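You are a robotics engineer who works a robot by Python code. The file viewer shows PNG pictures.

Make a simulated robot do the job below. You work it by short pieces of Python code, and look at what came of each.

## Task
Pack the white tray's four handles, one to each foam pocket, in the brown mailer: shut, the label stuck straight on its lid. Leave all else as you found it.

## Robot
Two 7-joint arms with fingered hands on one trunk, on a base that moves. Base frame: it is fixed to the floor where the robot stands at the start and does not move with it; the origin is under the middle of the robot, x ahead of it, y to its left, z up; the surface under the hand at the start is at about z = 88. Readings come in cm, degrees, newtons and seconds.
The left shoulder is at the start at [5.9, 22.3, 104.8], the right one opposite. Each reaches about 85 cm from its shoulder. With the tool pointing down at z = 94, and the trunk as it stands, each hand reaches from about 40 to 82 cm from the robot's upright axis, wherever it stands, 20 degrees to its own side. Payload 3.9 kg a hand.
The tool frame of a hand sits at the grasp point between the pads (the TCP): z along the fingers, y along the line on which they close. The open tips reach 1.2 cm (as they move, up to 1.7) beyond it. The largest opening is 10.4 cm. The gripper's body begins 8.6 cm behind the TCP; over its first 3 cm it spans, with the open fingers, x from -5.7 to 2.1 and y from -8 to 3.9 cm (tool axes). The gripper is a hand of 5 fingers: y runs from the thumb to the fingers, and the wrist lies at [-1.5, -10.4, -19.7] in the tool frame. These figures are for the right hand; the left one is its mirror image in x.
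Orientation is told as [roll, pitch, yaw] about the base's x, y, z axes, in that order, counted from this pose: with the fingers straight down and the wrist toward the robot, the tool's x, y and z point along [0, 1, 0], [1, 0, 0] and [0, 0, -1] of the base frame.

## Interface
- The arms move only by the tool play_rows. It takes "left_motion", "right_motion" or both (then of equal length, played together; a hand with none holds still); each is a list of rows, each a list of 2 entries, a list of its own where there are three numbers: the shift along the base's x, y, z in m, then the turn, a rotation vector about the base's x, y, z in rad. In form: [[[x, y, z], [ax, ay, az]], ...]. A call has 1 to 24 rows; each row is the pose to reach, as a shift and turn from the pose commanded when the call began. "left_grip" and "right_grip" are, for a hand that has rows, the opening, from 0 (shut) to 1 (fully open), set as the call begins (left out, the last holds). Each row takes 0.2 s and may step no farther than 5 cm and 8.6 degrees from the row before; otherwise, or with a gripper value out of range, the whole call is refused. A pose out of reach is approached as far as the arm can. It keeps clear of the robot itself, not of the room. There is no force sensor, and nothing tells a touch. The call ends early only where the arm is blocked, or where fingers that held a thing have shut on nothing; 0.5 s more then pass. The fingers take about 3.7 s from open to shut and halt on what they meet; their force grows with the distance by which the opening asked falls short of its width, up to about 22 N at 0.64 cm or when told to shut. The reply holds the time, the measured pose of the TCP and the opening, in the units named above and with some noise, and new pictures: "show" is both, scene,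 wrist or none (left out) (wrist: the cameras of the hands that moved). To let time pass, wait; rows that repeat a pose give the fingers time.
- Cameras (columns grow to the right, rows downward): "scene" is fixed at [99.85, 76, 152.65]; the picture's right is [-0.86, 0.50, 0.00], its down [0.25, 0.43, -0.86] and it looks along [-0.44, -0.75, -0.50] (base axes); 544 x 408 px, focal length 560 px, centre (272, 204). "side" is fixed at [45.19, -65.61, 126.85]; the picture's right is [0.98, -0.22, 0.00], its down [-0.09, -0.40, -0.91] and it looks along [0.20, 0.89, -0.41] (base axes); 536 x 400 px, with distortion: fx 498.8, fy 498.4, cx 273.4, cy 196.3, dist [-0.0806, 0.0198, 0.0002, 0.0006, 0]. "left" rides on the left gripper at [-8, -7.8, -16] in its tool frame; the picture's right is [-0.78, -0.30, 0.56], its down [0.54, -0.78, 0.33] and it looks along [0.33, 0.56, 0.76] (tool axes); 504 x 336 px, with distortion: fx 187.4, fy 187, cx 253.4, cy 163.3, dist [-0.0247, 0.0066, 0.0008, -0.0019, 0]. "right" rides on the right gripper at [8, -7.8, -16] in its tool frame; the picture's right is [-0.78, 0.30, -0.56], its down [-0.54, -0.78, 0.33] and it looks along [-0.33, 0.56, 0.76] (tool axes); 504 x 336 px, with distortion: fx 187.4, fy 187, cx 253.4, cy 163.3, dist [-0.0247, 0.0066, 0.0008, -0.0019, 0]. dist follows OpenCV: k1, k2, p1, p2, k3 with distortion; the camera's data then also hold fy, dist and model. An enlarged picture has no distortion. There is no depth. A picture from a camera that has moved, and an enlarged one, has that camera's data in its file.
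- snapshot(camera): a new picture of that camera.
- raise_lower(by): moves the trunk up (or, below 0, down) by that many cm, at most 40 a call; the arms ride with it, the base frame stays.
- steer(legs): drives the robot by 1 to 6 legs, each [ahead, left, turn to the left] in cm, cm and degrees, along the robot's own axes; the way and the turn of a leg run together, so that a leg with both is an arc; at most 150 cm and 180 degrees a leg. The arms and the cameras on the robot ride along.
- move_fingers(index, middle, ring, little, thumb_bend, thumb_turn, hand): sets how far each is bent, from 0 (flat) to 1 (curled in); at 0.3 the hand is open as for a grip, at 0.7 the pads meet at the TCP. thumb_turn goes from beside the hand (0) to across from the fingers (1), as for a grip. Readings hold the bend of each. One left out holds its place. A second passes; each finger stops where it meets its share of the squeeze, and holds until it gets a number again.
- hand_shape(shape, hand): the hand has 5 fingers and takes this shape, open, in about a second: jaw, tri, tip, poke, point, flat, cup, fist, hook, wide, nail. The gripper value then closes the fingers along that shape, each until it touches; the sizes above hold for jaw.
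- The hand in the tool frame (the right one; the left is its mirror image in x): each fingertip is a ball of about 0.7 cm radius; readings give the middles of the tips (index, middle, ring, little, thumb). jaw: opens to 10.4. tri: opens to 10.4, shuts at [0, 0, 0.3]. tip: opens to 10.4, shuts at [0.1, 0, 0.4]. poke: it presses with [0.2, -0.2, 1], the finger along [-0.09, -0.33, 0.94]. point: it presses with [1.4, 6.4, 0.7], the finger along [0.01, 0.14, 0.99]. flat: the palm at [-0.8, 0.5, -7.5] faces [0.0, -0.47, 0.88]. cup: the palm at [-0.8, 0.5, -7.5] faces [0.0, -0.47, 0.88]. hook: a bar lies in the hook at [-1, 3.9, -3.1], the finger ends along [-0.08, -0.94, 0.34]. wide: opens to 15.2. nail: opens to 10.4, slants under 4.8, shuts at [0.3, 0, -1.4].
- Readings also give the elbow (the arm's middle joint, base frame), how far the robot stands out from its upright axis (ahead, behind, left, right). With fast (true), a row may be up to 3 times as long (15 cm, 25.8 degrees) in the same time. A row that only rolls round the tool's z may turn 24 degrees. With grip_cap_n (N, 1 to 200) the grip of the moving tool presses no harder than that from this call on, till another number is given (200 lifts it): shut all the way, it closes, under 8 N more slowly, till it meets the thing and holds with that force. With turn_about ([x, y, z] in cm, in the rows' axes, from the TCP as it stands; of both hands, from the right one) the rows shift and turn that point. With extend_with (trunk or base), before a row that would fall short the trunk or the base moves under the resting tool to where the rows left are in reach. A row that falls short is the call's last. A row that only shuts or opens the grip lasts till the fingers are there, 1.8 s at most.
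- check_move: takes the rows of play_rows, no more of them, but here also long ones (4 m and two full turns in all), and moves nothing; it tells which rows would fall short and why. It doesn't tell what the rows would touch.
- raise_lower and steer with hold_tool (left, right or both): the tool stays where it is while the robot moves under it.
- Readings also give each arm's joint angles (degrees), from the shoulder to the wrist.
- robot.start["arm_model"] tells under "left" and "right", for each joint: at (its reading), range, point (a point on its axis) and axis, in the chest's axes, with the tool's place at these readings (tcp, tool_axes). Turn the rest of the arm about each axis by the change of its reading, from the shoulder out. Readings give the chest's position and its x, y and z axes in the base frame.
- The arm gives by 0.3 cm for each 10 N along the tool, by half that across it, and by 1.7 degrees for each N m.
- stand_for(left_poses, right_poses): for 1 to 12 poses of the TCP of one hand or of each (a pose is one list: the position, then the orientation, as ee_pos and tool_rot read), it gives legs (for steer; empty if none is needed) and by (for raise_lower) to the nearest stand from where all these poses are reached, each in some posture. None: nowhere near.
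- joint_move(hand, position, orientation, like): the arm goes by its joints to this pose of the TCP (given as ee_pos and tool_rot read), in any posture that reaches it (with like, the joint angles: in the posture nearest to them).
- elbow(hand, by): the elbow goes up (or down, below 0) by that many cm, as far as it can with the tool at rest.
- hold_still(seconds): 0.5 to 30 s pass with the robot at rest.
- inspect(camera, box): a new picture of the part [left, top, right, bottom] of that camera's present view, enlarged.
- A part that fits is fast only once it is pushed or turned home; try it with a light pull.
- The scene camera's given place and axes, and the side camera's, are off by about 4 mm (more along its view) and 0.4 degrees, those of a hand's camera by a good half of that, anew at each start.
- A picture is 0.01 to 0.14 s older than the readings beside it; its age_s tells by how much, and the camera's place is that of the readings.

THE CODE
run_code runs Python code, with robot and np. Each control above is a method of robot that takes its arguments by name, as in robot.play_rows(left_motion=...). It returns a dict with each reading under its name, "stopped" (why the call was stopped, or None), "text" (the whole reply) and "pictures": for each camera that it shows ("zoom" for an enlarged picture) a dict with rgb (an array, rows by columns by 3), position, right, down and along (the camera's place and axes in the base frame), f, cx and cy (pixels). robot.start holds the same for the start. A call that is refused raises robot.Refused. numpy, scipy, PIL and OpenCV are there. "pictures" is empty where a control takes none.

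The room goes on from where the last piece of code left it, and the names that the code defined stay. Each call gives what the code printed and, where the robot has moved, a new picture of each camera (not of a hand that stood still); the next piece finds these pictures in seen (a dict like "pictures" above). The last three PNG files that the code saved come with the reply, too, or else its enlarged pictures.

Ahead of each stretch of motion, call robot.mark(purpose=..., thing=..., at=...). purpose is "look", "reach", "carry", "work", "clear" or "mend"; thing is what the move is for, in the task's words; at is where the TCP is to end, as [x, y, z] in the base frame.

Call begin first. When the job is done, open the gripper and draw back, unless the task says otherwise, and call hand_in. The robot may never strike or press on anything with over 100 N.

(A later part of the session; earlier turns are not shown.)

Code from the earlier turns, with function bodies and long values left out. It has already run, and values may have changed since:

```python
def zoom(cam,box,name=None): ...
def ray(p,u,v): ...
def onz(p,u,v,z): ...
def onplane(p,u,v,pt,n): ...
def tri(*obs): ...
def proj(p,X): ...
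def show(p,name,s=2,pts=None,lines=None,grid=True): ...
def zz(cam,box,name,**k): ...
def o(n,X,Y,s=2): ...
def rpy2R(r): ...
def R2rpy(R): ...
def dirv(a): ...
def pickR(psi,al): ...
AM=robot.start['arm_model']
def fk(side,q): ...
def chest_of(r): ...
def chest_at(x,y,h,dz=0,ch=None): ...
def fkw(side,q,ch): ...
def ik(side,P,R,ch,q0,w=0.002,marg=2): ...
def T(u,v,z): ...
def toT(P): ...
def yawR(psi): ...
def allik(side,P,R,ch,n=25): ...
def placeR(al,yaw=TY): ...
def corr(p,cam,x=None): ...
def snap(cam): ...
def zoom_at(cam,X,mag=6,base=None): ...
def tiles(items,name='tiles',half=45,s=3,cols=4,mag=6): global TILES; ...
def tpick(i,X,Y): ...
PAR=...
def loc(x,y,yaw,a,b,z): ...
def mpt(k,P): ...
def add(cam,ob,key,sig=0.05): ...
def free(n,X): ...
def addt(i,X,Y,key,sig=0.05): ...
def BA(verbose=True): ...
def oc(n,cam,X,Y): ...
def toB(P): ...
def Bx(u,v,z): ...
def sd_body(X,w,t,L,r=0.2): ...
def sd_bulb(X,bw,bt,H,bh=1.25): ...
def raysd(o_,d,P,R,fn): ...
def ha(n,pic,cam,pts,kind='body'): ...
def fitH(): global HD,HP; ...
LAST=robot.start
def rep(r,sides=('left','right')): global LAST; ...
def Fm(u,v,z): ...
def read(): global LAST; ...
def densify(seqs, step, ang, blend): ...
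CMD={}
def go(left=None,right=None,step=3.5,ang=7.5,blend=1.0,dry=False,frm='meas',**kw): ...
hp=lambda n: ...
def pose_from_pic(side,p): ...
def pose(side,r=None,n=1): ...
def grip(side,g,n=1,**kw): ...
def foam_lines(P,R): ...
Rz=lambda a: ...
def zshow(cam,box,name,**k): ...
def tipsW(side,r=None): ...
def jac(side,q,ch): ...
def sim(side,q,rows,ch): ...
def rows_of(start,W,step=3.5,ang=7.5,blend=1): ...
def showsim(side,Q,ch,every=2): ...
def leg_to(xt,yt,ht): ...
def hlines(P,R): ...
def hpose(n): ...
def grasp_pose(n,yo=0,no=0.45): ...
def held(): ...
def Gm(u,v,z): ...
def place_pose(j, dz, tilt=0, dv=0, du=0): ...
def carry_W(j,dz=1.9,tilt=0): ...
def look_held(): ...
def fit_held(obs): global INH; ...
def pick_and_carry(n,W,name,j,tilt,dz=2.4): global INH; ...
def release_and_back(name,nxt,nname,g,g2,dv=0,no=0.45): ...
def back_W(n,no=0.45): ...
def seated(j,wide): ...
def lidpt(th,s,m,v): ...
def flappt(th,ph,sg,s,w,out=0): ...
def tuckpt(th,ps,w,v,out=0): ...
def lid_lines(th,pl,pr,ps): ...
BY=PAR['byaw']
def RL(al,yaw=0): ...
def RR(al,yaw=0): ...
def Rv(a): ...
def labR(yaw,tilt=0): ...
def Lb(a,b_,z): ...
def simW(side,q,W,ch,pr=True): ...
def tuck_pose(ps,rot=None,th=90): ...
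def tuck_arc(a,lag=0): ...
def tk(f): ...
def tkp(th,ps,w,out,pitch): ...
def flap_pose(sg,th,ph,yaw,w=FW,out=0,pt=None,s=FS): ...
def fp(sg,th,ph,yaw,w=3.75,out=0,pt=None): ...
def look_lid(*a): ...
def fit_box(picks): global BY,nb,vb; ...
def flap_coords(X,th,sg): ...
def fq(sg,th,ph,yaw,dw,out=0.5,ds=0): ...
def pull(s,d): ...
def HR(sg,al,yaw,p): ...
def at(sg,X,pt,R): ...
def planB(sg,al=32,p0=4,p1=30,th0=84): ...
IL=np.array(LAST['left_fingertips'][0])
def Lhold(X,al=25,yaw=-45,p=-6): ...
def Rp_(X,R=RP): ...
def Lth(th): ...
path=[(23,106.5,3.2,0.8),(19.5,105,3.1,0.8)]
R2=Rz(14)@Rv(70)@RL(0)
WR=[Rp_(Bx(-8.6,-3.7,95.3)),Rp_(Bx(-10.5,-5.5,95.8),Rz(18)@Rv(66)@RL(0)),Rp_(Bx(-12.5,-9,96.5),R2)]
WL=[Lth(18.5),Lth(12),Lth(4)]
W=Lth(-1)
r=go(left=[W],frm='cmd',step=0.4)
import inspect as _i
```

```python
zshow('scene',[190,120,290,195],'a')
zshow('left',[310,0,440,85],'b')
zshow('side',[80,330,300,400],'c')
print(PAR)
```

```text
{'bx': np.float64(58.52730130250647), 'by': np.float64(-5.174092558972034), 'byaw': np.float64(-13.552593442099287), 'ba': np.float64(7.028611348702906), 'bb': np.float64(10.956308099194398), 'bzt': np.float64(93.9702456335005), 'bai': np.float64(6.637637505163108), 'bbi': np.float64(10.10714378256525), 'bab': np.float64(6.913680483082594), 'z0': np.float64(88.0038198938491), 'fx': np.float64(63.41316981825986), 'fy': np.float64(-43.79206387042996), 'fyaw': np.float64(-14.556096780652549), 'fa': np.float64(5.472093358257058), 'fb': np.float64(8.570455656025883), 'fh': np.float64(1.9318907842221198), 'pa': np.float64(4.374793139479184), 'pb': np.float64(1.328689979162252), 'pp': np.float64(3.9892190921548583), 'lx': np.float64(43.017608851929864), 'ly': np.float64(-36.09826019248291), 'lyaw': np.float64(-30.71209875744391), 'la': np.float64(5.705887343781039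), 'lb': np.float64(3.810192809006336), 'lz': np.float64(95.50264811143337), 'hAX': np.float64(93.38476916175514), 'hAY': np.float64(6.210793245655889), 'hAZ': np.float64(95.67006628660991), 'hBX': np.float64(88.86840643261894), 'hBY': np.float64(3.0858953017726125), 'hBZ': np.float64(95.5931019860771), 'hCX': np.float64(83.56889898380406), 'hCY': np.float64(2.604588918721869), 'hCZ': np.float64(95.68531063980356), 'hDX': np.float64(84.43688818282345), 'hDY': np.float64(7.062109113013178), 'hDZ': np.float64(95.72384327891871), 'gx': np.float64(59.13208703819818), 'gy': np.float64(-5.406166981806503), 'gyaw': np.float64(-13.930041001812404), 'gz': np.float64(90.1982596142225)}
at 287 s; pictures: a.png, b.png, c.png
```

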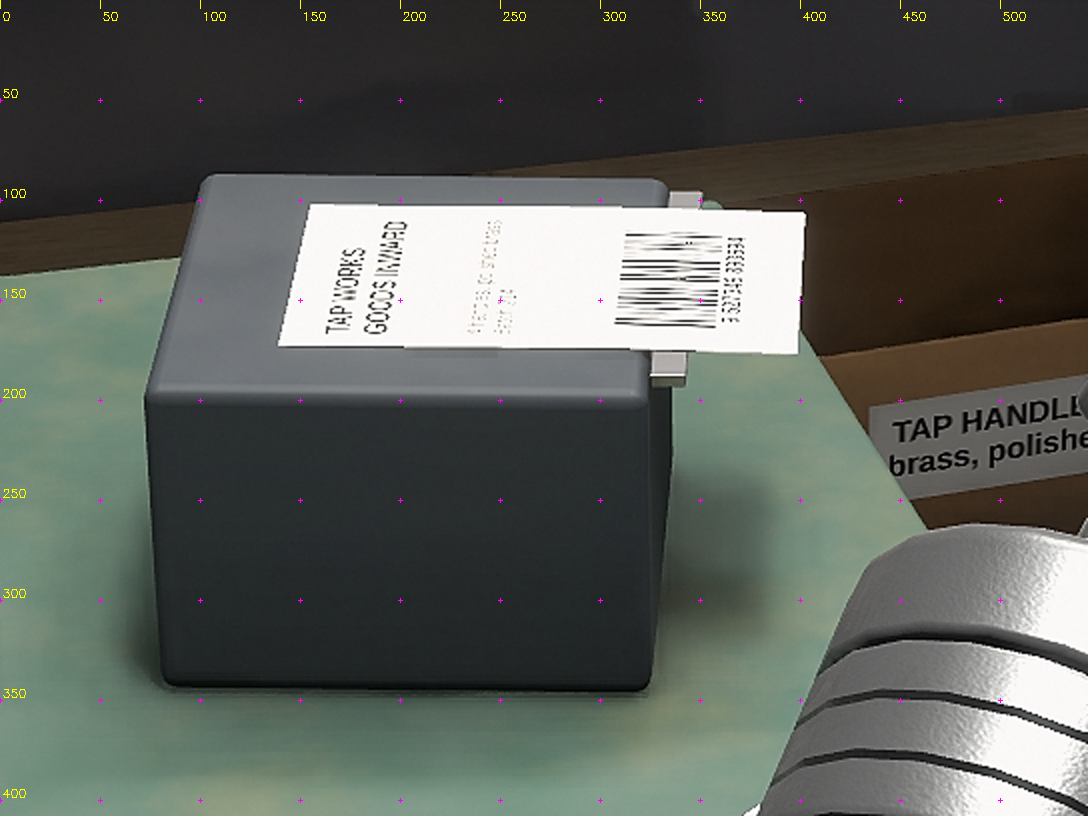

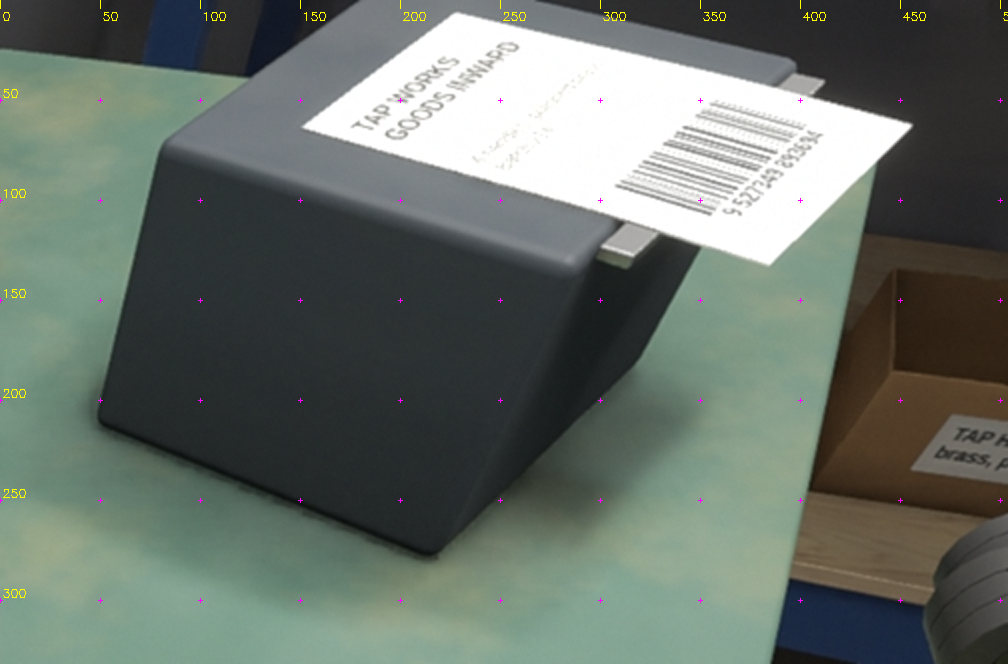

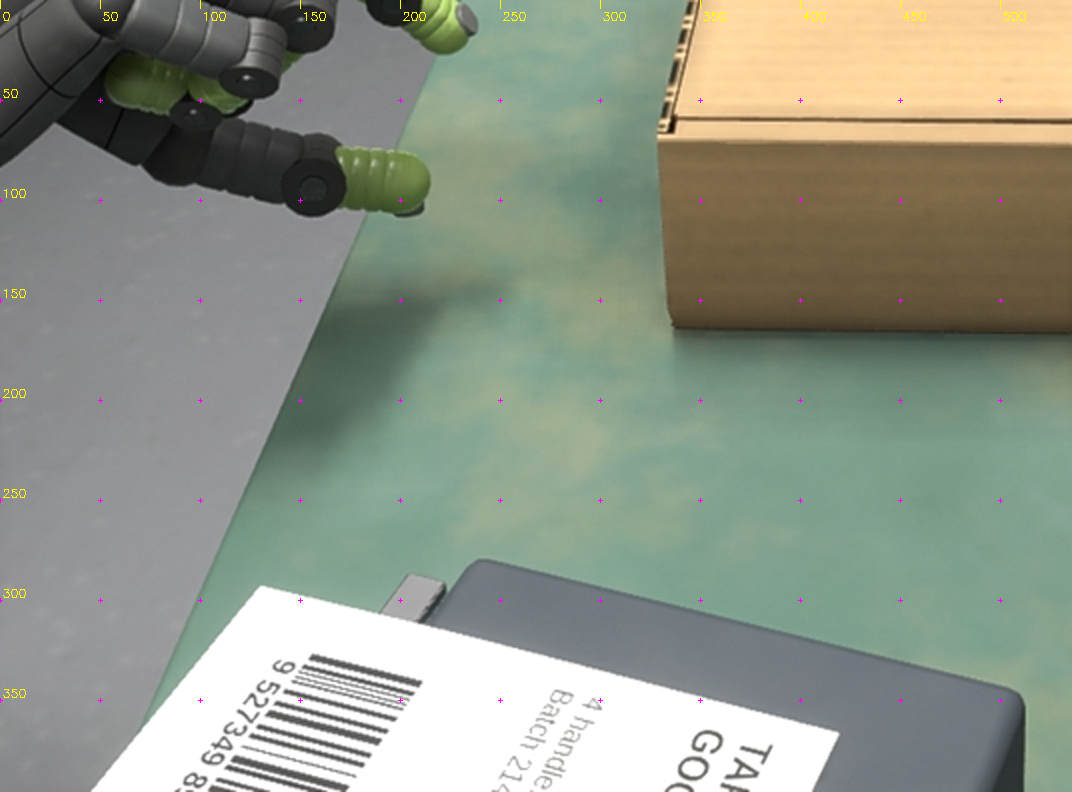

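```python
W=Lhold(Bx(-1.0,8.3,100.5))
print(W[0],R2rpy(W[1]))
robot.mark(purpose="clear", thing="mailer lid", at=[float(x) for x in W[0]])
P0,R0=CMD['left']
r=go(left=[(P0+np.array([0,0,1.5]),R0),W],frm='cmd',step=1.5)
zshow('side',[195,185,345,320],'a')
zshow('scene',[185,185,310,300],'b')
```

```text
[ 59.53   3.72 100.9 ] [-29.25   4.24 -58.71]
t 288.9 stopped None base [9.67, 9.64, -19.5] chest [7.39, 10.24, 120.93] bow 1.1
  left [59.46, 3.85, 100.9] [-29.2, 4.5, -58.2] open 3.35 q [101.3, 45.0, -110.0, 90.1, 127.7, -44.0, -0.8] elbow [48.36, 42.43, 124.3]
  rows 5 err [-0.03  0.01 -0.09] [0.01 0.02 0.41]
at 289 s; pictures: scene, left, side, a.png, b.png
```

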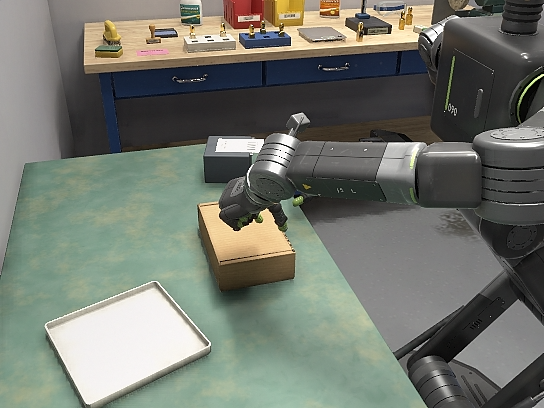

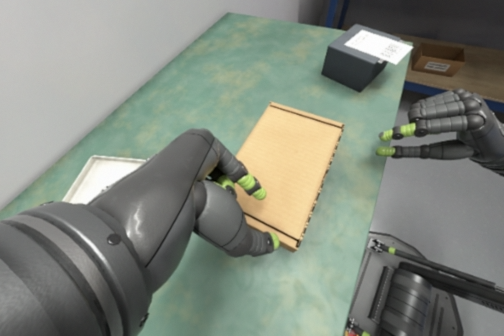

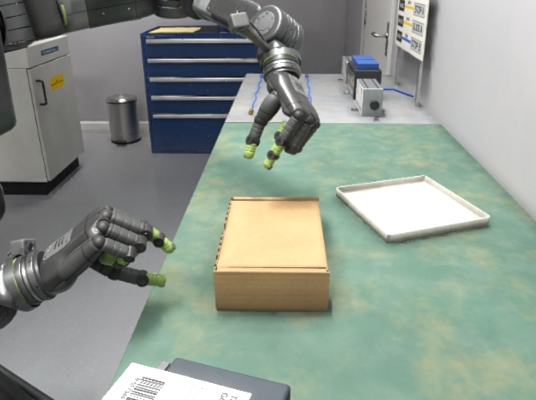

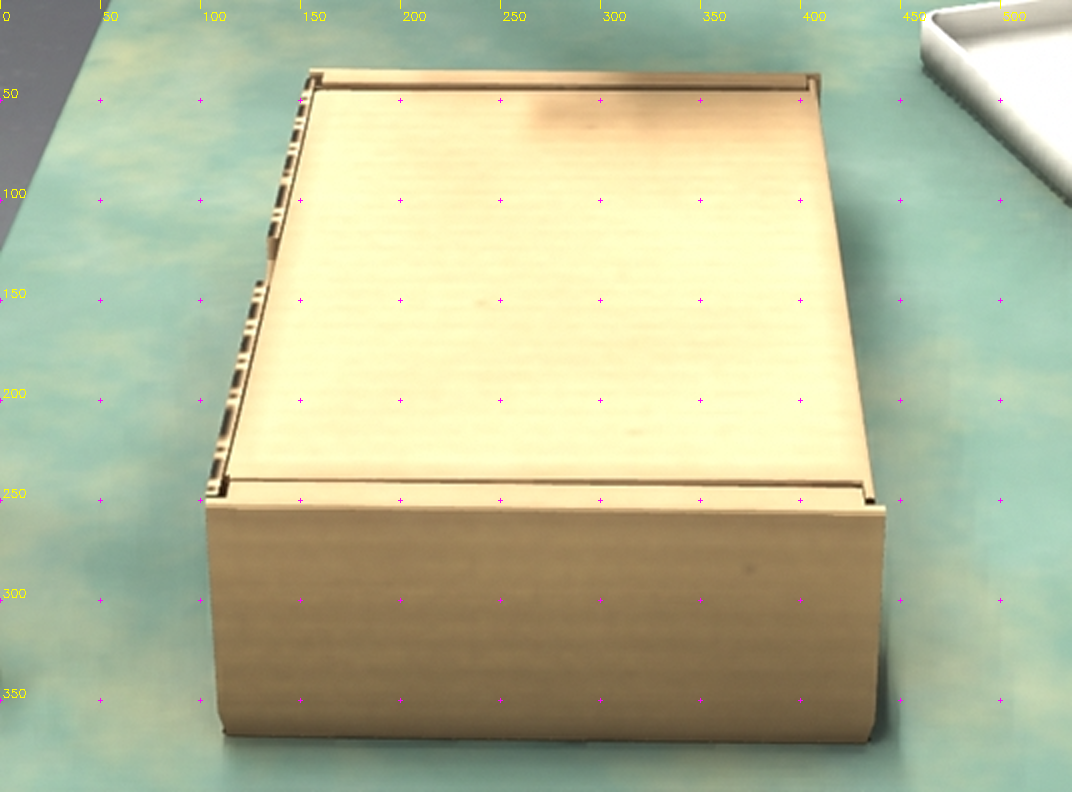

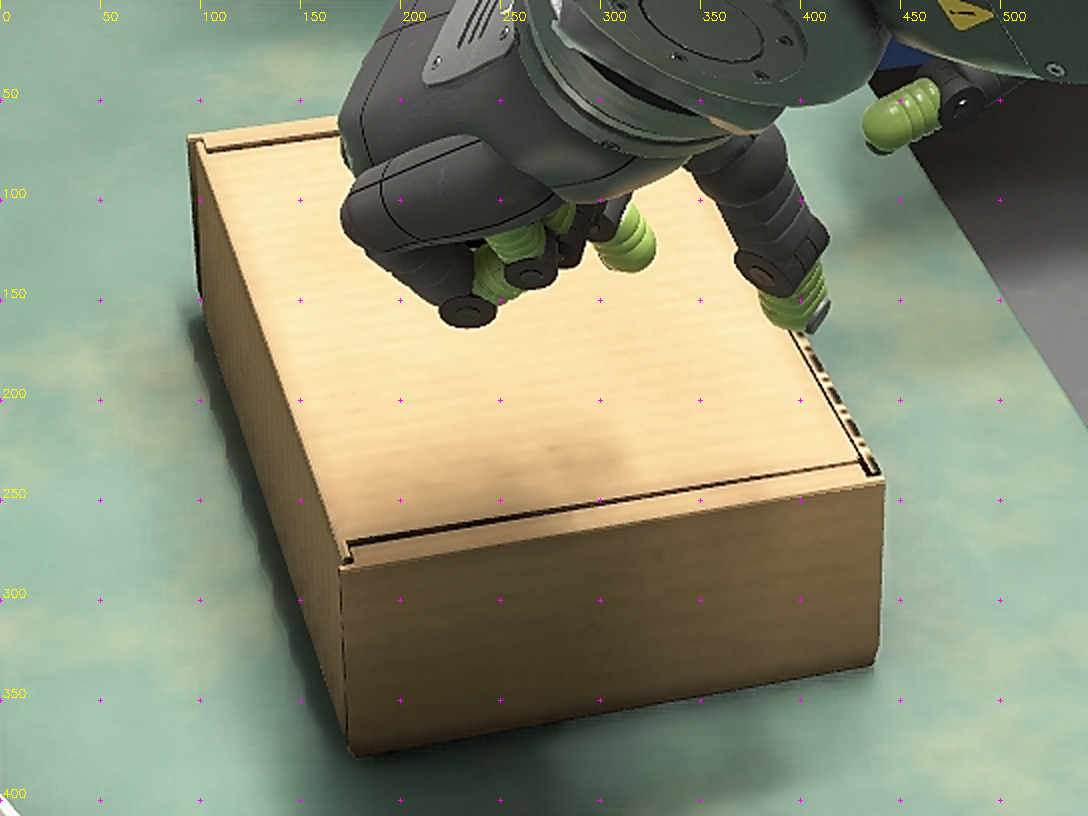

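```python
for nm,cam,lab,X,Y,z in [('a','side','RFo',206,500,93.97),('a','side','RBo',886,507,93.97),('a','side','LFo',310,69,93.97),('a','side','LBo',821,72,93.97),('a','side','RFb',223,736,88),('a','side','RBb',870,743,88),
  ('b','scene','LBo',340,566,93.97),('b','scene','LFo',885,476,93.97),('b','scene','RBo',188,136,93.97),('b','scene','LBb',352,757,88),('b','scene','LFb',874,665,88)]:
    print(cam,lab,toB(onz(*oc(nm,cam,X,Y),z)))
print(LAST.keys())
```

```text
side RFo [ -7.17 -10.79  93.97]
side RBo [  6.94 -10.84  93.97]
side LFo [-7.11 10.94 93.97]
side LBo [ 6.98 10.93 93.97]
side RFb [ -7.11 -10.85  88.  ]
side RBb [  6.86 -10.87  88.  ]
scene LBo [ 6.94 10.75 93.97]
scene LFo [-7.18 10.8  93.97]
scene RBo [  6.89 -10.98  93.97]
scene LBb [ 6.88 10.79 88.  ]
scene LFb [-7.03 10.86 88.  ]
dict_keys(['stopped', 'text', 'time_s', 'left_ee_pos', 'left_tool_rot', 'left_opening', 'left_shape', 'left_bend', 'left_fingertips', 'left_joint angles', 'left_elbow', 'right_ee_pos', 'right_tool_rot', 'right_opening', 'right_shape', 'right_bend', 'right_fingertips', 'right_joint angles', 'right_elbow', "left joints allow a turn about the tool's z of", 'trunk travel left (down, up)', 'robot x, y, heading', 'stands out', 'chest position', 'chest axes', 'pictures'])
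at 289 s; pictures: none, as the robot has not moved
```

```python
c=Bx(-0.11,0,0); PAR.update(bx=c[0],by=c[1],byaw=BY-0.1); BY=PAR['byaw']; nb=dirv(BY); vb=dirv(BY+90)
ch=chest_of(LAST); q=np.array(LAST['right_joint angles'])
print(AM['right']['range'])
LY=PAR['lyaw']
print('toT lab grasp',toT(Lb(-4.8,0,95.5)),'now',toT(pose('right')[0]), 'box',toT(Bx(-5,0,96)))
for tilt in (0,10,20):
  for dy in (0,-15):
    print('tilt',tilt,'dy',dy)
    Rg=labR(LY+dy,tilt); Rp=labR(BY+dy,tilt+9)
    W=[('via',[(Lb(-12,10,96.5),Rg)]),('pre',[(Lb(-9,0,95.5),Rg)]),('grasp',[(Lb(-4.8,0,95.5),Rg)]),('pull',[(Lb(-8,0,101),Rg)]),('over',[(Bx(-5.2,0,101),labR(BY+dy,tilt))]),('down',[(Bx(-5.2,0,96),Rp)]),('back',[(Bx(-10,0,96),Rp)])]
    simW('right',q,W,ch)
print(LAST['right_fingertips'],LAST['right_bend'],IL)
```

```text
[[-66.0, 170.0], [-23.0, 147.0], [-147.0, 147.0], [2.0, 144.0], [-164.0, 164.0], [-115.0, 115.0], [-172.0, 172.0]]
toT lab grasp [ 46.  -23.   95.5] now [45.05  0.09 96.11] box [52.88  9.38 96.  ]
tilt 0 dy 0
  via      [-25. -32.  16. 112. -34.  52.  17.] marg j2 -9 |q6|min 18 elb [-3.  7. 95.] wr [23. -7. 86.]
  pre      [-19. -18.  27. 109. -27.  48.  26.] marg j2 -6 |q6|min 48 elb [-2. -1. 91.] wr [ 23. -18.  85.]
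  grasp    [-12. -16.  27. 104. -28.  45.  26.] marg j2 5 |q6|min 45 elb [ 2. -2. 90.] wr [ 27. -19.  85.]
  pull     [-19. -17.  24. 119. -30.  37.  30.] marg j2 6 |q6|min 37 elb [-2. -1. 91.] wr [ 24. -18.  91.]
  over     [-15. -37.  -5.  98. -45.  44.   9.] marg j2 -14 |q6|min 37 elb [ 3. 10. 95.] wr [33.  8. 91.]
  down     [-17. -37.  -4.  97. -46.  38.  10.] marg j2 -14 |q6|min 38 elb [ 2.  9. 95.] wr [32.  8. 89.]
  back     [-27. -36.  -8. 103. -46.  41.  11.] marg j2 -14 |q6|min 39 elb [-2. 10. 97.] wr [27.  8. 89.]
tilt 0 dy -15
  via      [-23. -44.  19. 109. -31.  57.   2.] marg j2 -21 |q6|min 16 elb [ 0. 12. 98.] wr [24. -2. 86.]
  pre      [-15. -30.  29. 108. -26.  49.  11.] marg j2 -19 |q6|min 49 elb [ 1.  5. 93.] wr [ 24. -13.  85.]
  grasp    [ -8. -28.  30. 104. -26.  46.   9.] marg j2 -7 |q6|min 46 elb [ 5.  4. 92.] wr [ 28. -14.  85.]
  pull     [-15. -30.  25. 118. -29.  38.  13.] marg j2 -7 |q6|min 38 elb [ 2.  6. 93.] wr [ 25. -13.  91.]
  over     [-16. -50.   1.  91. -42.  54.  -9.] marg j2 -27 |q6|min 39 elb [  5.  15. 100.] wr [33. 13. 91.]
  down     [-17. -51.   3.  90. -42.  49.  -9.] marg j2 -28 |q6|min 49 elb [  4.  15. 101.] wr [32. 13. 89.]
  back     [-30. -51.  -3.  96. -43.  52.  -7.] marg j2 -28 |q6|min 50 elb [  0.  15. 102.] wr [27. 13. 89.]
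tilt 10 dy 0
  via      [-30. -33.  12. 121. -41.  38.  23.] marg j2 -10 |q6|min 16 elb [-5.  8. 96.] wr [21. -7. 90.]
  pre      [-23. -18.  24. 118. -34.  33.  33.] marg j2 -7 |q6|min 33 elb [-4. -1. 92.] wr [ 21. -17.  89.]
  grasp    [-16. -15.  24. 113. -35.  30.  33.] marg j2 6 |q6|min 30 elb [-1. -2. 90.] wr [ 25. -18.  89.]
  pull     [-23. -13.  20. 127. -37.  21.  38.] marg j2 8 |q6|min 21 elb [-4. -3. 91.] wr [ 22. -18.  94.]
  over     [-19. -37. -11. 106. -52.  28.  15.] marg j2 -14 |q6|min 21 elb [ 1. 10. 96.] wr [31.  8. 94.]
  down     [-20. -36. -10. 105. -53.  22.  17.] marg j2 -14 |q6|min 22 elb [ 1.  9. 96.] wr [31.  8. 93.]
  back     [-31. -35. -14. 111. -53.  25.  16.] marg j2 -13 |q6|min 22 elb [-4. 10. 97.] wr [26.  8. 93.]
tilt 10 dy -15
  via      [-28. -48.  15. 117. -38.  45.   6.] marg j2 -25 |q6|min 15 elb [ -1.  14. 101.] wr [23. -2. 90.]
  pre      [-19. -33.  26. 117. -32.  35.  16.] marg j2 -23 |q6|min 35 elb [ 0.  7. 94.] wr [ 23. -12.  89.]
  grasp    [-11. -30.  27. 112. -33.  32.  15.] marg j2 -9 |q6|min 32 elb [ 3.  5. 92.] wr [ 27. -13.  89.]
  pull     [-19. -31.  21. 126. -36.  23.  19.] marg j2 -8 |q6|min 23 elb [-0.  6. 94.] wr [ 24. -12.  94.]
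  over     [-23. -55.  -5.  99. -48.  42.  -7.] marg j2 -32 |q6|min 24 elb [  3.  17. 103.] wr [32. 13. 94.]
  down     [-24. -56.  -2.  97. -48.  37.  -6.] marg j2 -33 |q6|min 37 elb [  3.  17. 103.] wr [31. 13. 93.]
  back     [-37. -55. -10. 104. -48.  40.  -5.] marg j2 -33 |q6|min 38 elb [ -1.  17. 105.] wr [26. 13. 93.]
tilt 20 dy 0
  via      [-34. -30.   6. 128. -49.  22.  30.] marg j2 -7 |q6|min 13 elb [-7.  7. 96.] wr [20. -7. 93.]
  pre      [-28. -13.  19. 126. -43.  16.  43.] marg j2 -4 |q6|min 16 elb [-7. -3. 92.] wr [ 20. -17.  92.]
  grasp    [-20.  -9.  17. 121. -43.  12.  44.] marg j2 11 |q6|min 12 elb [-3. -6. 90.] wr [ 24. -18.  92.]
  pull     [-27.  -2.  13. 134. -43.   0.  47.] marg j4 10 |q6|min 0 elb [-7. -9. 91.] wr [ 21. -17.  98.]
  over     [-19. -33. -18. 113. -62.   9.  26.] marg j2 -10 |q6|min 0 elb [ 0.  8. 95.] wr [31.  8. 98.]
  down     [-18. -28. -20. 111. -61.  -1.  28.] marg j2 -9 |q6|min 1 elb [ 0.  6. 93.] wr [30.  8. 96.]
  back     [-29. -29. -22. 118. -62.   4.  27.] marg j2 -6 |q6|min 0 elb [-5.  7. 96.] wr [26.  8. 96.]
tilt 20 dy -15
  via      [-33. -52.   9. 124. -46.  33.  11.] marg j2 -29 |q6|min 13 elb [ -1.  16. 103.] wr [22. -1. 93.]
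  pre      [-23. -33.  21. 125. -42.  19.  25.] marg j2 -26 |q6|min 19 elb [-2.  7. 95.] wr [ 22. -12.  92.]
  grasp    [-15. -30.  22. 120. -43.  15.  24.] marg j2 -9 |q6|min 15 elb [ 2.  5. 93.] wr [ 26. -13.  92.]
  pull     [-22. -26.  14. 134. -44.   4.  27.] marg j2 -6 |q6|min 4 elb [-2.  4. 93.] wr [ 23. -12.  98.]
  over     [-31. -59. -12. 105. -55.  30.  -3.] marg j2 -36 |q6|min 6 elb [  2.  18. 106.] wr [31. 13. 98.]
  down     [-30. -61.  -8. 104. -55.  25.  -3.] marg j2 -38 |q6|min 25 elb [  2.  18. 106.] wr [31. 13. 96.]
  back     [-45. -58. -18. 110. -54.  28.  -2.] marg j2 -37 |q6|min 26 elb [ -2.  18. 108.] wr [26. 13. 96.]
[[0.18, 0.21, 0.35], [-0.95, -0.19, -5.79], [-2.53, -0.51, -6.62], [-3.62, -0.6, -7.11], [-0.17, -4.22, 0.37]] [0.71, 1.0, 1.0, 1.0, 0.45, 1.0] [-0.11  0.52  0.48]
at 289 s; pictures: none, as the robot has not moved
```

```python
for tilt in (5,15):
    Rg=labR(LY,tilt); Rp=labR(BY,tilt+9)
    W=[(Lb(-12,10,96.5),Rg),(Lb(-9,0,95.5),Rg),(Lb(-4.8,0,95.5),Rg)]
    r=go(right=W,dry=True)
    W+= [(Lb(-8,0,101),Rg),(Bx(-5.2,0,101),labR(BY,tilt)),(Bx(-5.2,0,96),Rp),(Bx(-10,0,96),Rp)]
    r=go(right=W,dry=True)
print(r.keys())
p,R,pts=fkw('right',q,ch); print([toT(x).round(1) for x in pts])
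```

```text
10 rows: every row is in reach
right fingertips at the last pose, as now bent (base frame): [[39.2, -33.7, 95.5], [33.4, -31.5, 95.6], [31.8, -32.5, 95.4], [30.8, -33.2, 95.3], [38.7, -33.9, 91.1]]
24 rows: every row is in reach
right fingertips at the last pose, as now bent (base frame): [[49.0, -2.8, 95.9], [42.9, -2.4, 97.0], [41.7, -3.8, 96.9], [40.9, -4.7, 96.9], [47.9, -2.9, 91.7]]
10 rows: every row is in reach
right fingertips at the last pose, as now bent (base frame): [[39.2, -33.8, 95.4], [33.5, -31.6, 96.6], [31.9, -32.5, 96.5], [30.9, -33.2, 96.5], [38.0, -33.5, 91.2]]
24 rows: every row is in reach
right fingertips at the last pose, as now bent (base frame): [[49.0, -2.8, 95.9], [43.2, -2.5, 98.0], [42.0, -3.8, 98.0], [41.2, -4.8, 98.1], [47.2, -2.7, 91.9]]
dict_keys(['stopped', 'text', 'every row is in reach', 'right fingertips at the last pose, as now bent (base frame)', 'pictures'])
[array([  7. ,  -3.9, 120.9]), array([  6.4, -10.8, 120.9]), array([  2.1, -10.6, 112.1]), array([ -6.2, -10.1,  90.6]), array([ 3.6, -9. , 90.1]), array([23.9, -7.1, 93.1]), array([29. , -5.8, 94.7])]
at 289 s; pictures: scene, side
```

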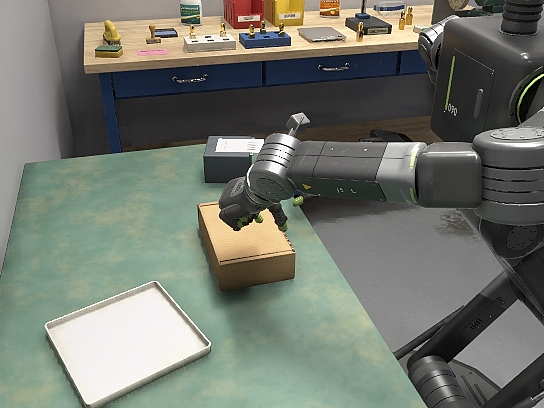

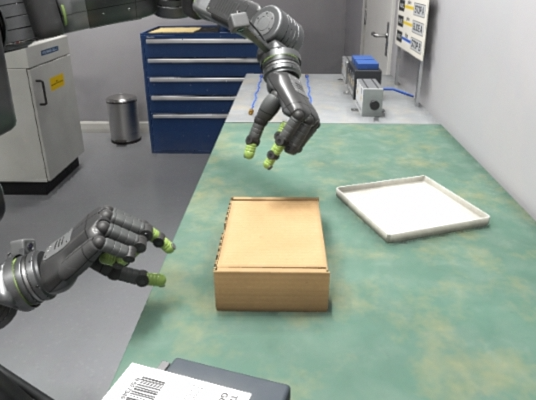

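```python
Rg=labR(LY,0)
G=Lb(-5.1,0,95.5)
W=[(Lb(-11,9,96.0),labR(LY+10,4)),(Lb(-9,0.3,95.55),Rg),(G,Rg)]
r=go(right=W,dry=True)
if r['every row is in reach']:
    robot.mark(purpose="reach", thing="label", at=[float(x) for x in G])
    r=go(right=W,step=2.2,ang=5,right_grip=0.3)
def toL(X):
    d=np.array(X,float)-np.array([PAR['lx'],PAR['ly'],0]); return np.array([d@dirv(LY),d@dirv(LY+90),d[2]])
print([toL(t) for t in tipsW('right')], LAST['right_fingertips'])
zshow('side',[0,280,200,400],'a')
zshow('left',[320,0,470,110],'b')
```

```text
9 rows: every row is in reach
right fingertips at the last pose, as now bent (base frame): [[38.9, -33.6, 95.5], [33.1, -31.4, 95.1], [31.6, -32.4, 94.8], [30.6, -33.0, 94.7], [38.7, -33.9, 91.1]]
[array([-11.99,  22.24,  96.19]), array([-16.43,  18.2 ,  97.94]), array([-16.37,  16.39,  97.93]), array([-16.22,  15.21,  98.01]), array([-13.09,  21.15,  92.02])] [[0.18, 0.21, 0.35], [-0.95, -0.19, -5.79], [-2.53, -0.51, -6.62], [-3.62, -0.6, -7.11], [-0.17, -4.22, 0.37]]
at 289 s; pictures: scene, side, a.png, b.png
```

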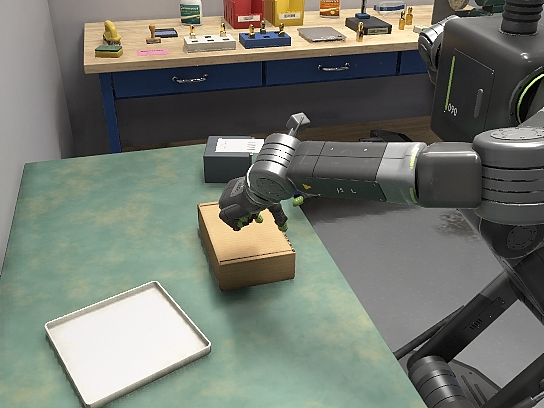

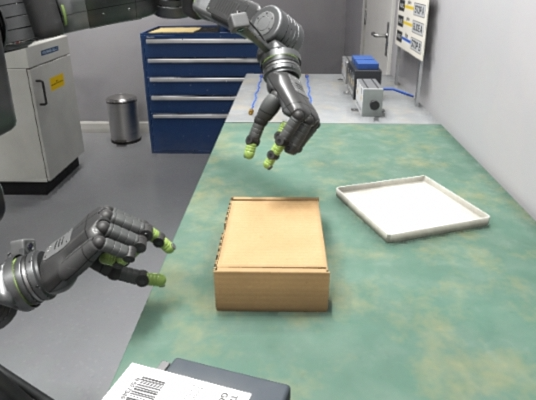

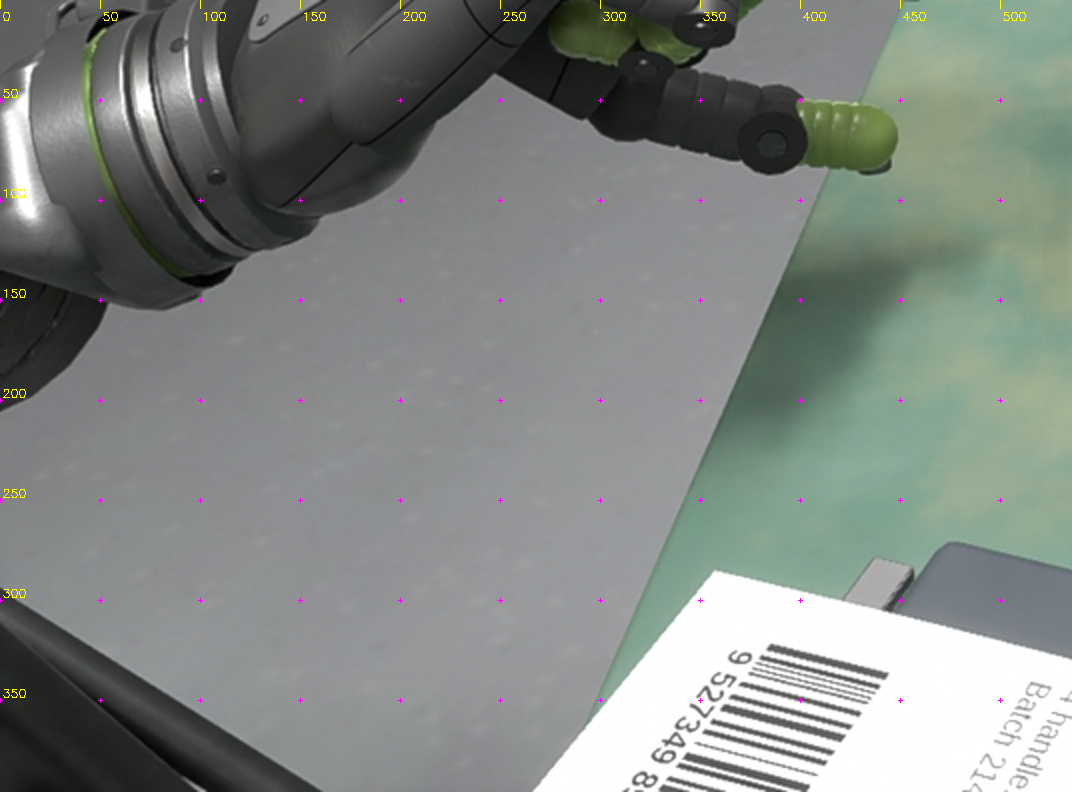

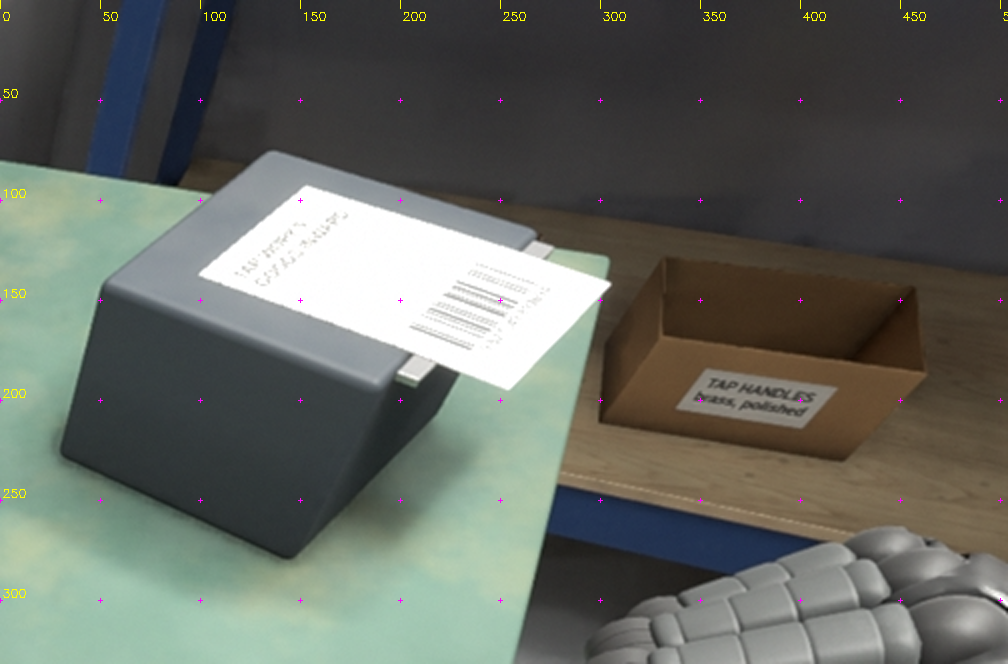

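```python
robot.mark(purpose="reach", thing="label", at=[float(x) for x in G])
r=go(right=W,step=2.2,ang=5,right_grip=0.3)
print([toL(t) for t in tipsW('right')], LAST['right_fingertips'])
zshow('side',[0,280,200,400],'a')
zshow('left',[320,0,470,110],'b')
zshow('right',[170,60,370,220],'c')
```

```text
t 294.0 stopped None base [9.67, 9.64, -19.5] chest [7.26, 10.07, 120.89] bow 1.1
  right [38.74, -33.52, 95.34] [66.7, -89.5, -97.6] open 3.16 q [-19.7, 13.5, -0.6, 104.7, 30.3, 46.0, -21.8] elbow [-7.92, -16.42, 90.34]
  rows 13 err [-0.03  0.18 -0.1 ] [ 0.32 -0.16 -0.13]
[array([-4.84,  0.16, 97.58]), array([-9.93, -0.61, 95.13]), array([-10.68,  -2.33,  94.72]), array([-11.47,  -3.6 ,  94.55]), array([-4.96,  0.23, 93.03])] [[0.03, 2.18, 0.37], [-0.76, -0.27, -4.71], [-2.49, -0.67, -5.46], [-3.76, -0.83, -6.25], [0.08, -2.37, 0.26]]
at 294 s; pictures: scene, right, side, a.png, b.png, c.png
```

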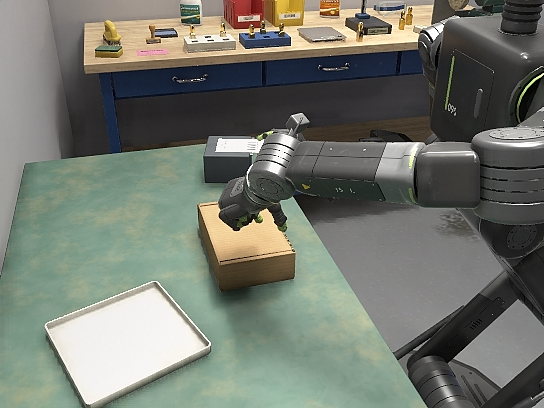

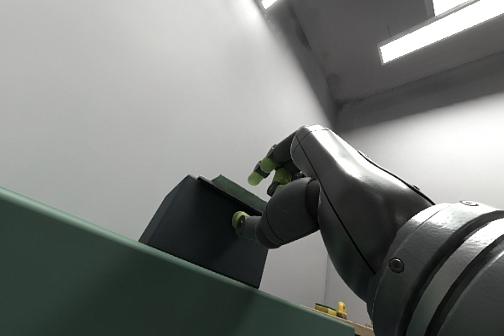

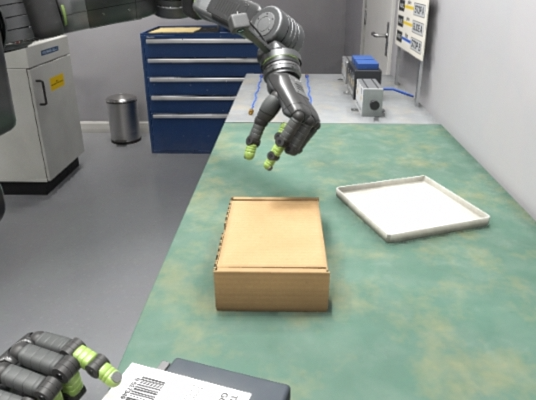

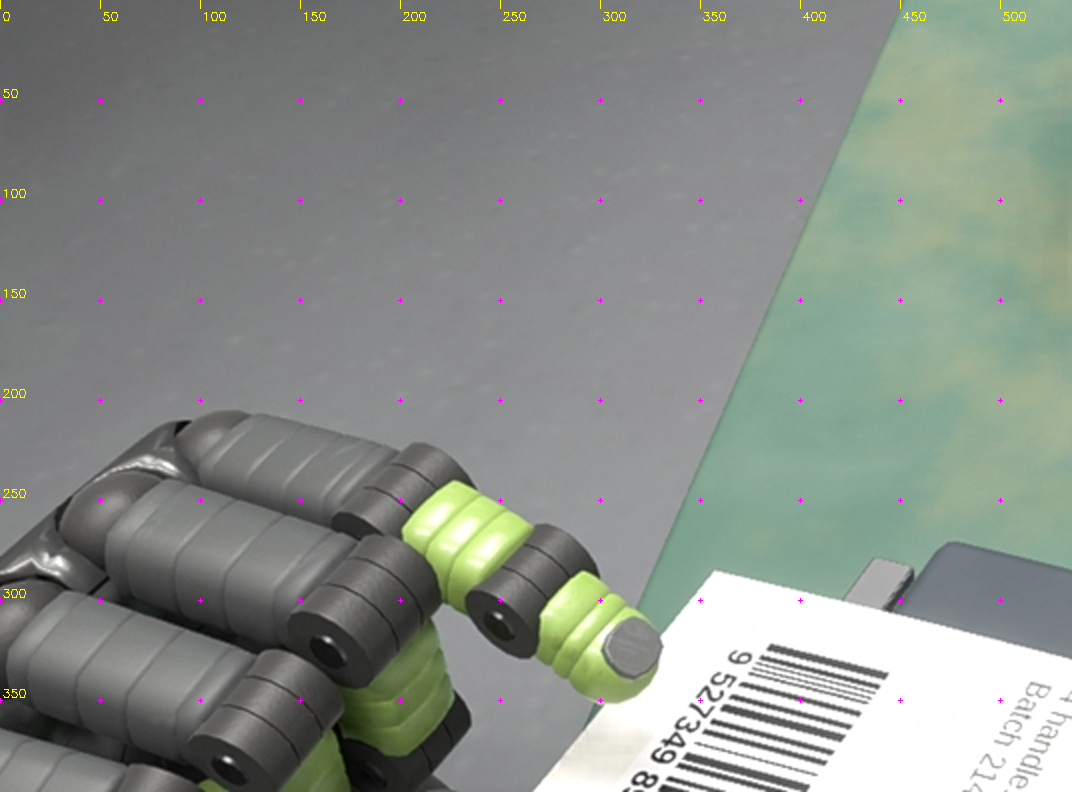

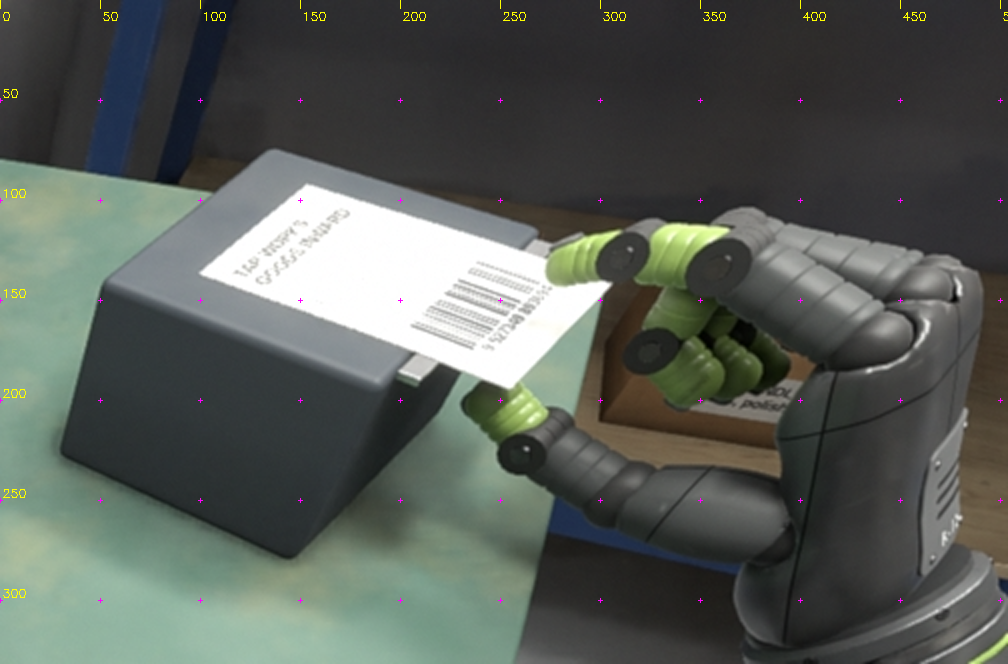

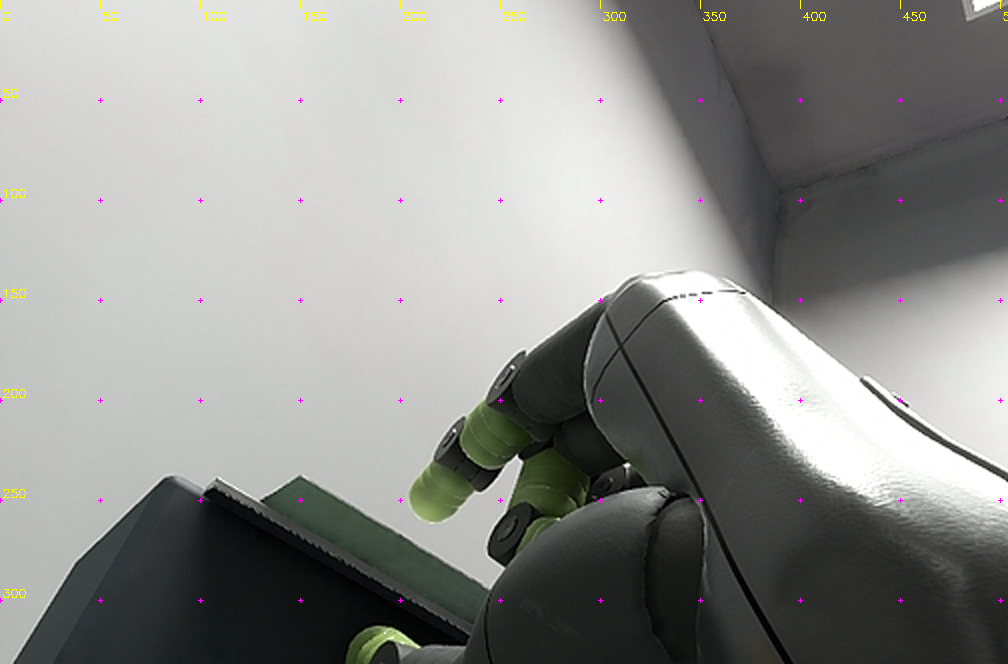

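```python
robot.mark(purpose="reach", thing="label", at=[float(x) for x in G])
r=go(right=[(G+np.array([0,0,0.02]),Rg)],right_grip=0.0,grip_cap_n=10)
print([toL(t) for t in tipsW('right')], LAST['right_fingertips'])
zshow('side',[40,310,240,400],'a')
zshow('left',[335,10,445,90],'b')
zshow('right',[180,140,290,230],'c')
```

```text
t 294.6 stopped None base [9.67, 9.64, -19.5] chest [7.26, 10.05, 120.89] bow 1.1
  right [38.59, -33.81, 95.38] [-160.0, -89.5, 129.1] open 1.71 q [-19.5, 14.0, -0.5, 104.4, 30.0, 46.3, -21.6] elbow [-8.01, -16.46, 89.98]
  rows 1 err [ 0.02 -0.06  0.04] [-0.34 -0.31 -0.2 ]
[array([-4.63,  0.  , 97.1 ]), array([-9.76, -0.79, 95.26]), array([-10.51,  -2.51,  94.86]), array([-11.3 ,  -3.78,  94.69]), array([-4.75, -0.06, 93.84])] [[0.04, 1.54, 0.43], [-0.76, -0.27, -4.71], [-2.49, -0.67, -5.46], [-3.76, -0.83, -6.25], [-0.01, -1.72, 0.29]]
at 295 s; pictures: scene, right, side, a.png, b.png, c.png
```

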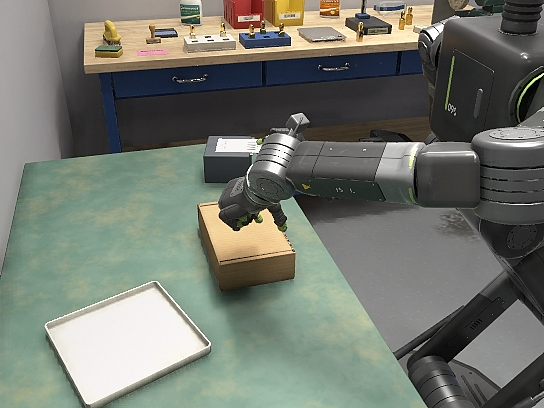

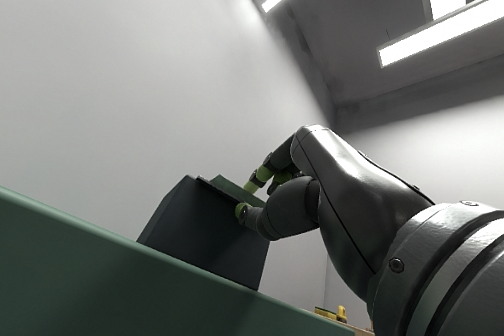

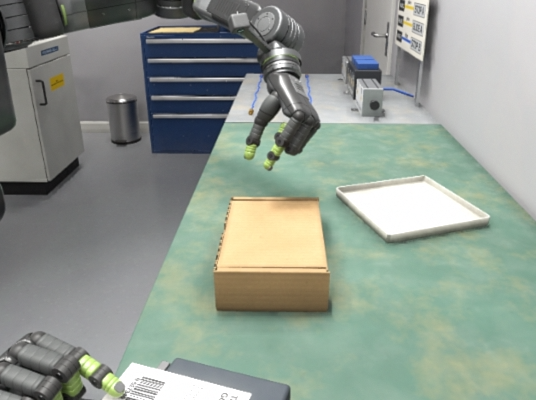

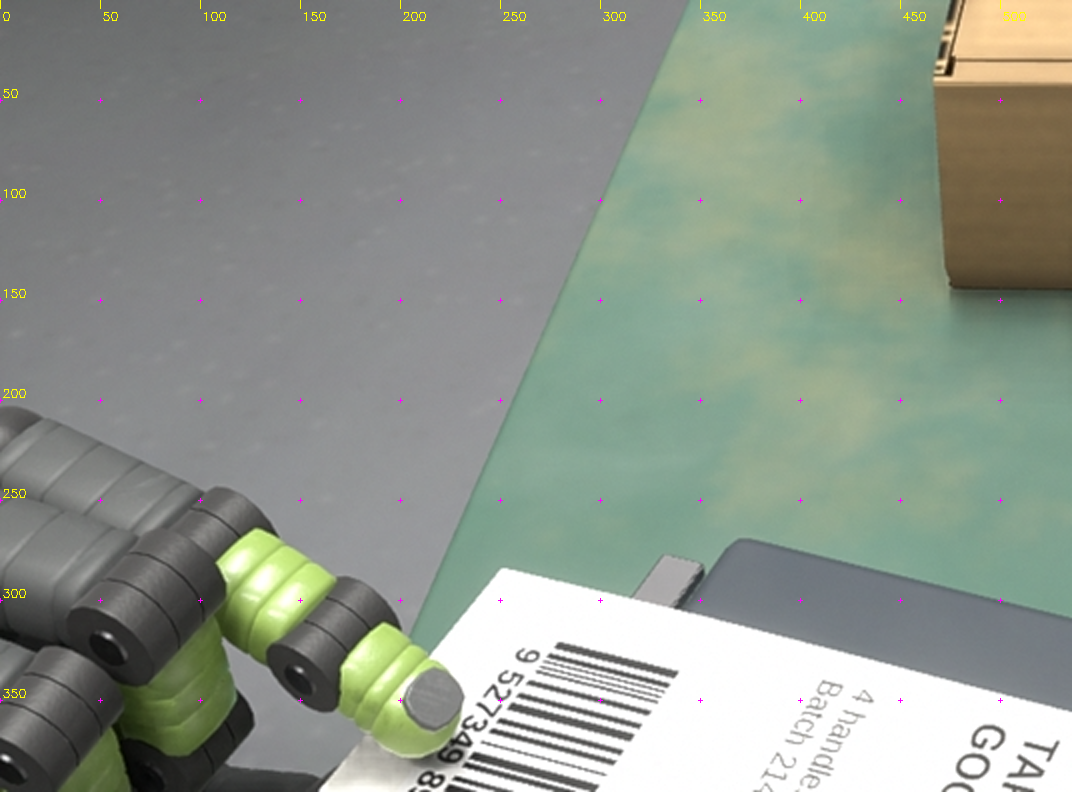

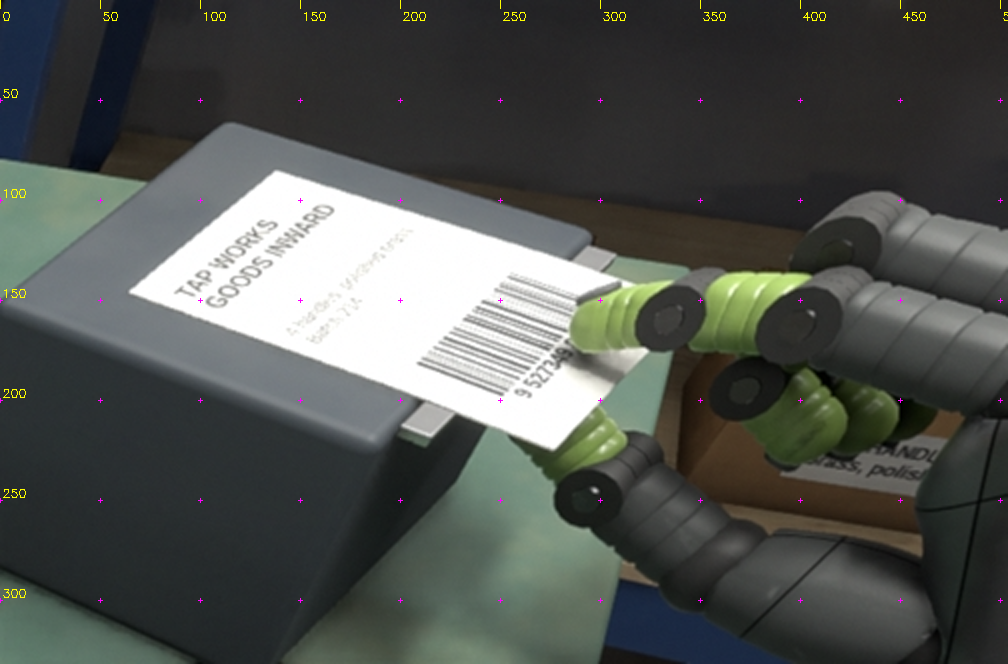

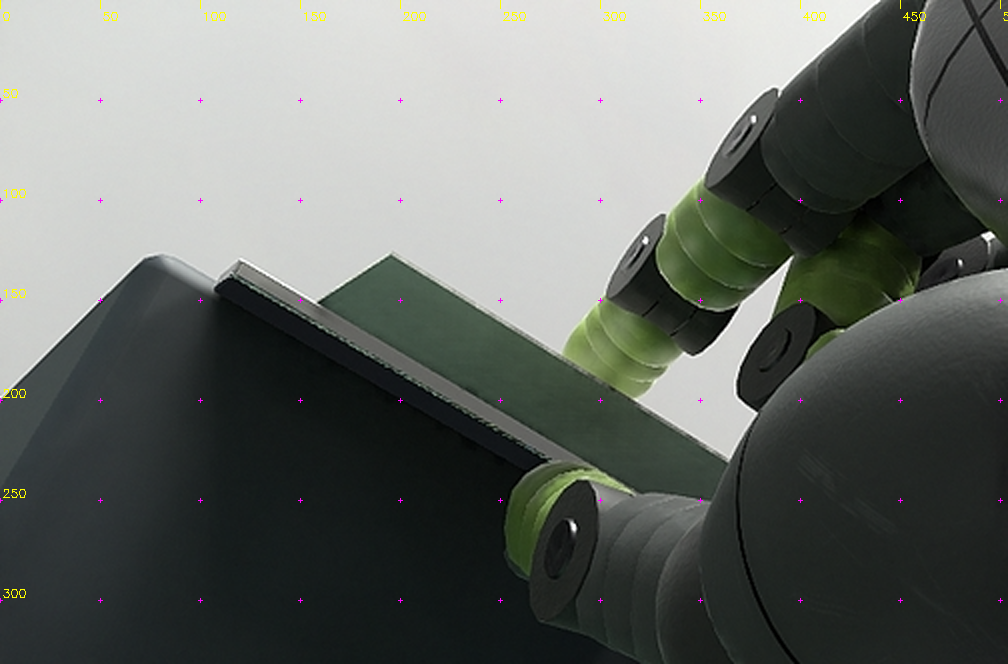

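```python
r=robot.play_rows(right_motion=[[[0,0,0],[0,0,0]]],right_grip=0.0); rep(r,['right'])
print([toL(t) for t in tipsW('right')], LAST['right_fingertips'])
zshow('side',[40,310,240,400],'a')
zshow('left',[335,10,445,90],'b')
zshow('right',[180,140,290,230],'c')
```

```text
t 295.7 stopped None base [9.67, 9.64, -19.5] chest [7.26, 10.08, 120.89] bow 1.1
  right [38.65, -33.73, 95.58] [-166.4, -89.5, 135.5] open 0.0 q [-19.4, 14.0, -0.5, 104.4, 30.0, 46.3, -21.6] elbow [-8.01, -16.46, 89.98]
[array([-4.65,  0.16, 96.12]), array([-9.88, -0.76, 95.25]), array([-10.73,  -2.5 ,  94.84]), array([-11.27,  -3.56,  94.77]), array([-4.74,  0.  , 95.04])] [[0.15, 0.49, 0.34], [-0.78, -0.33, -4.9], [-2.52, -0.74, -5.75], [-3.58, -0.81, -6.28], [0.0, -0.59, 0.24]]
at 296 s; pictures: scene, right, side, a.png, b.png, c.png
```

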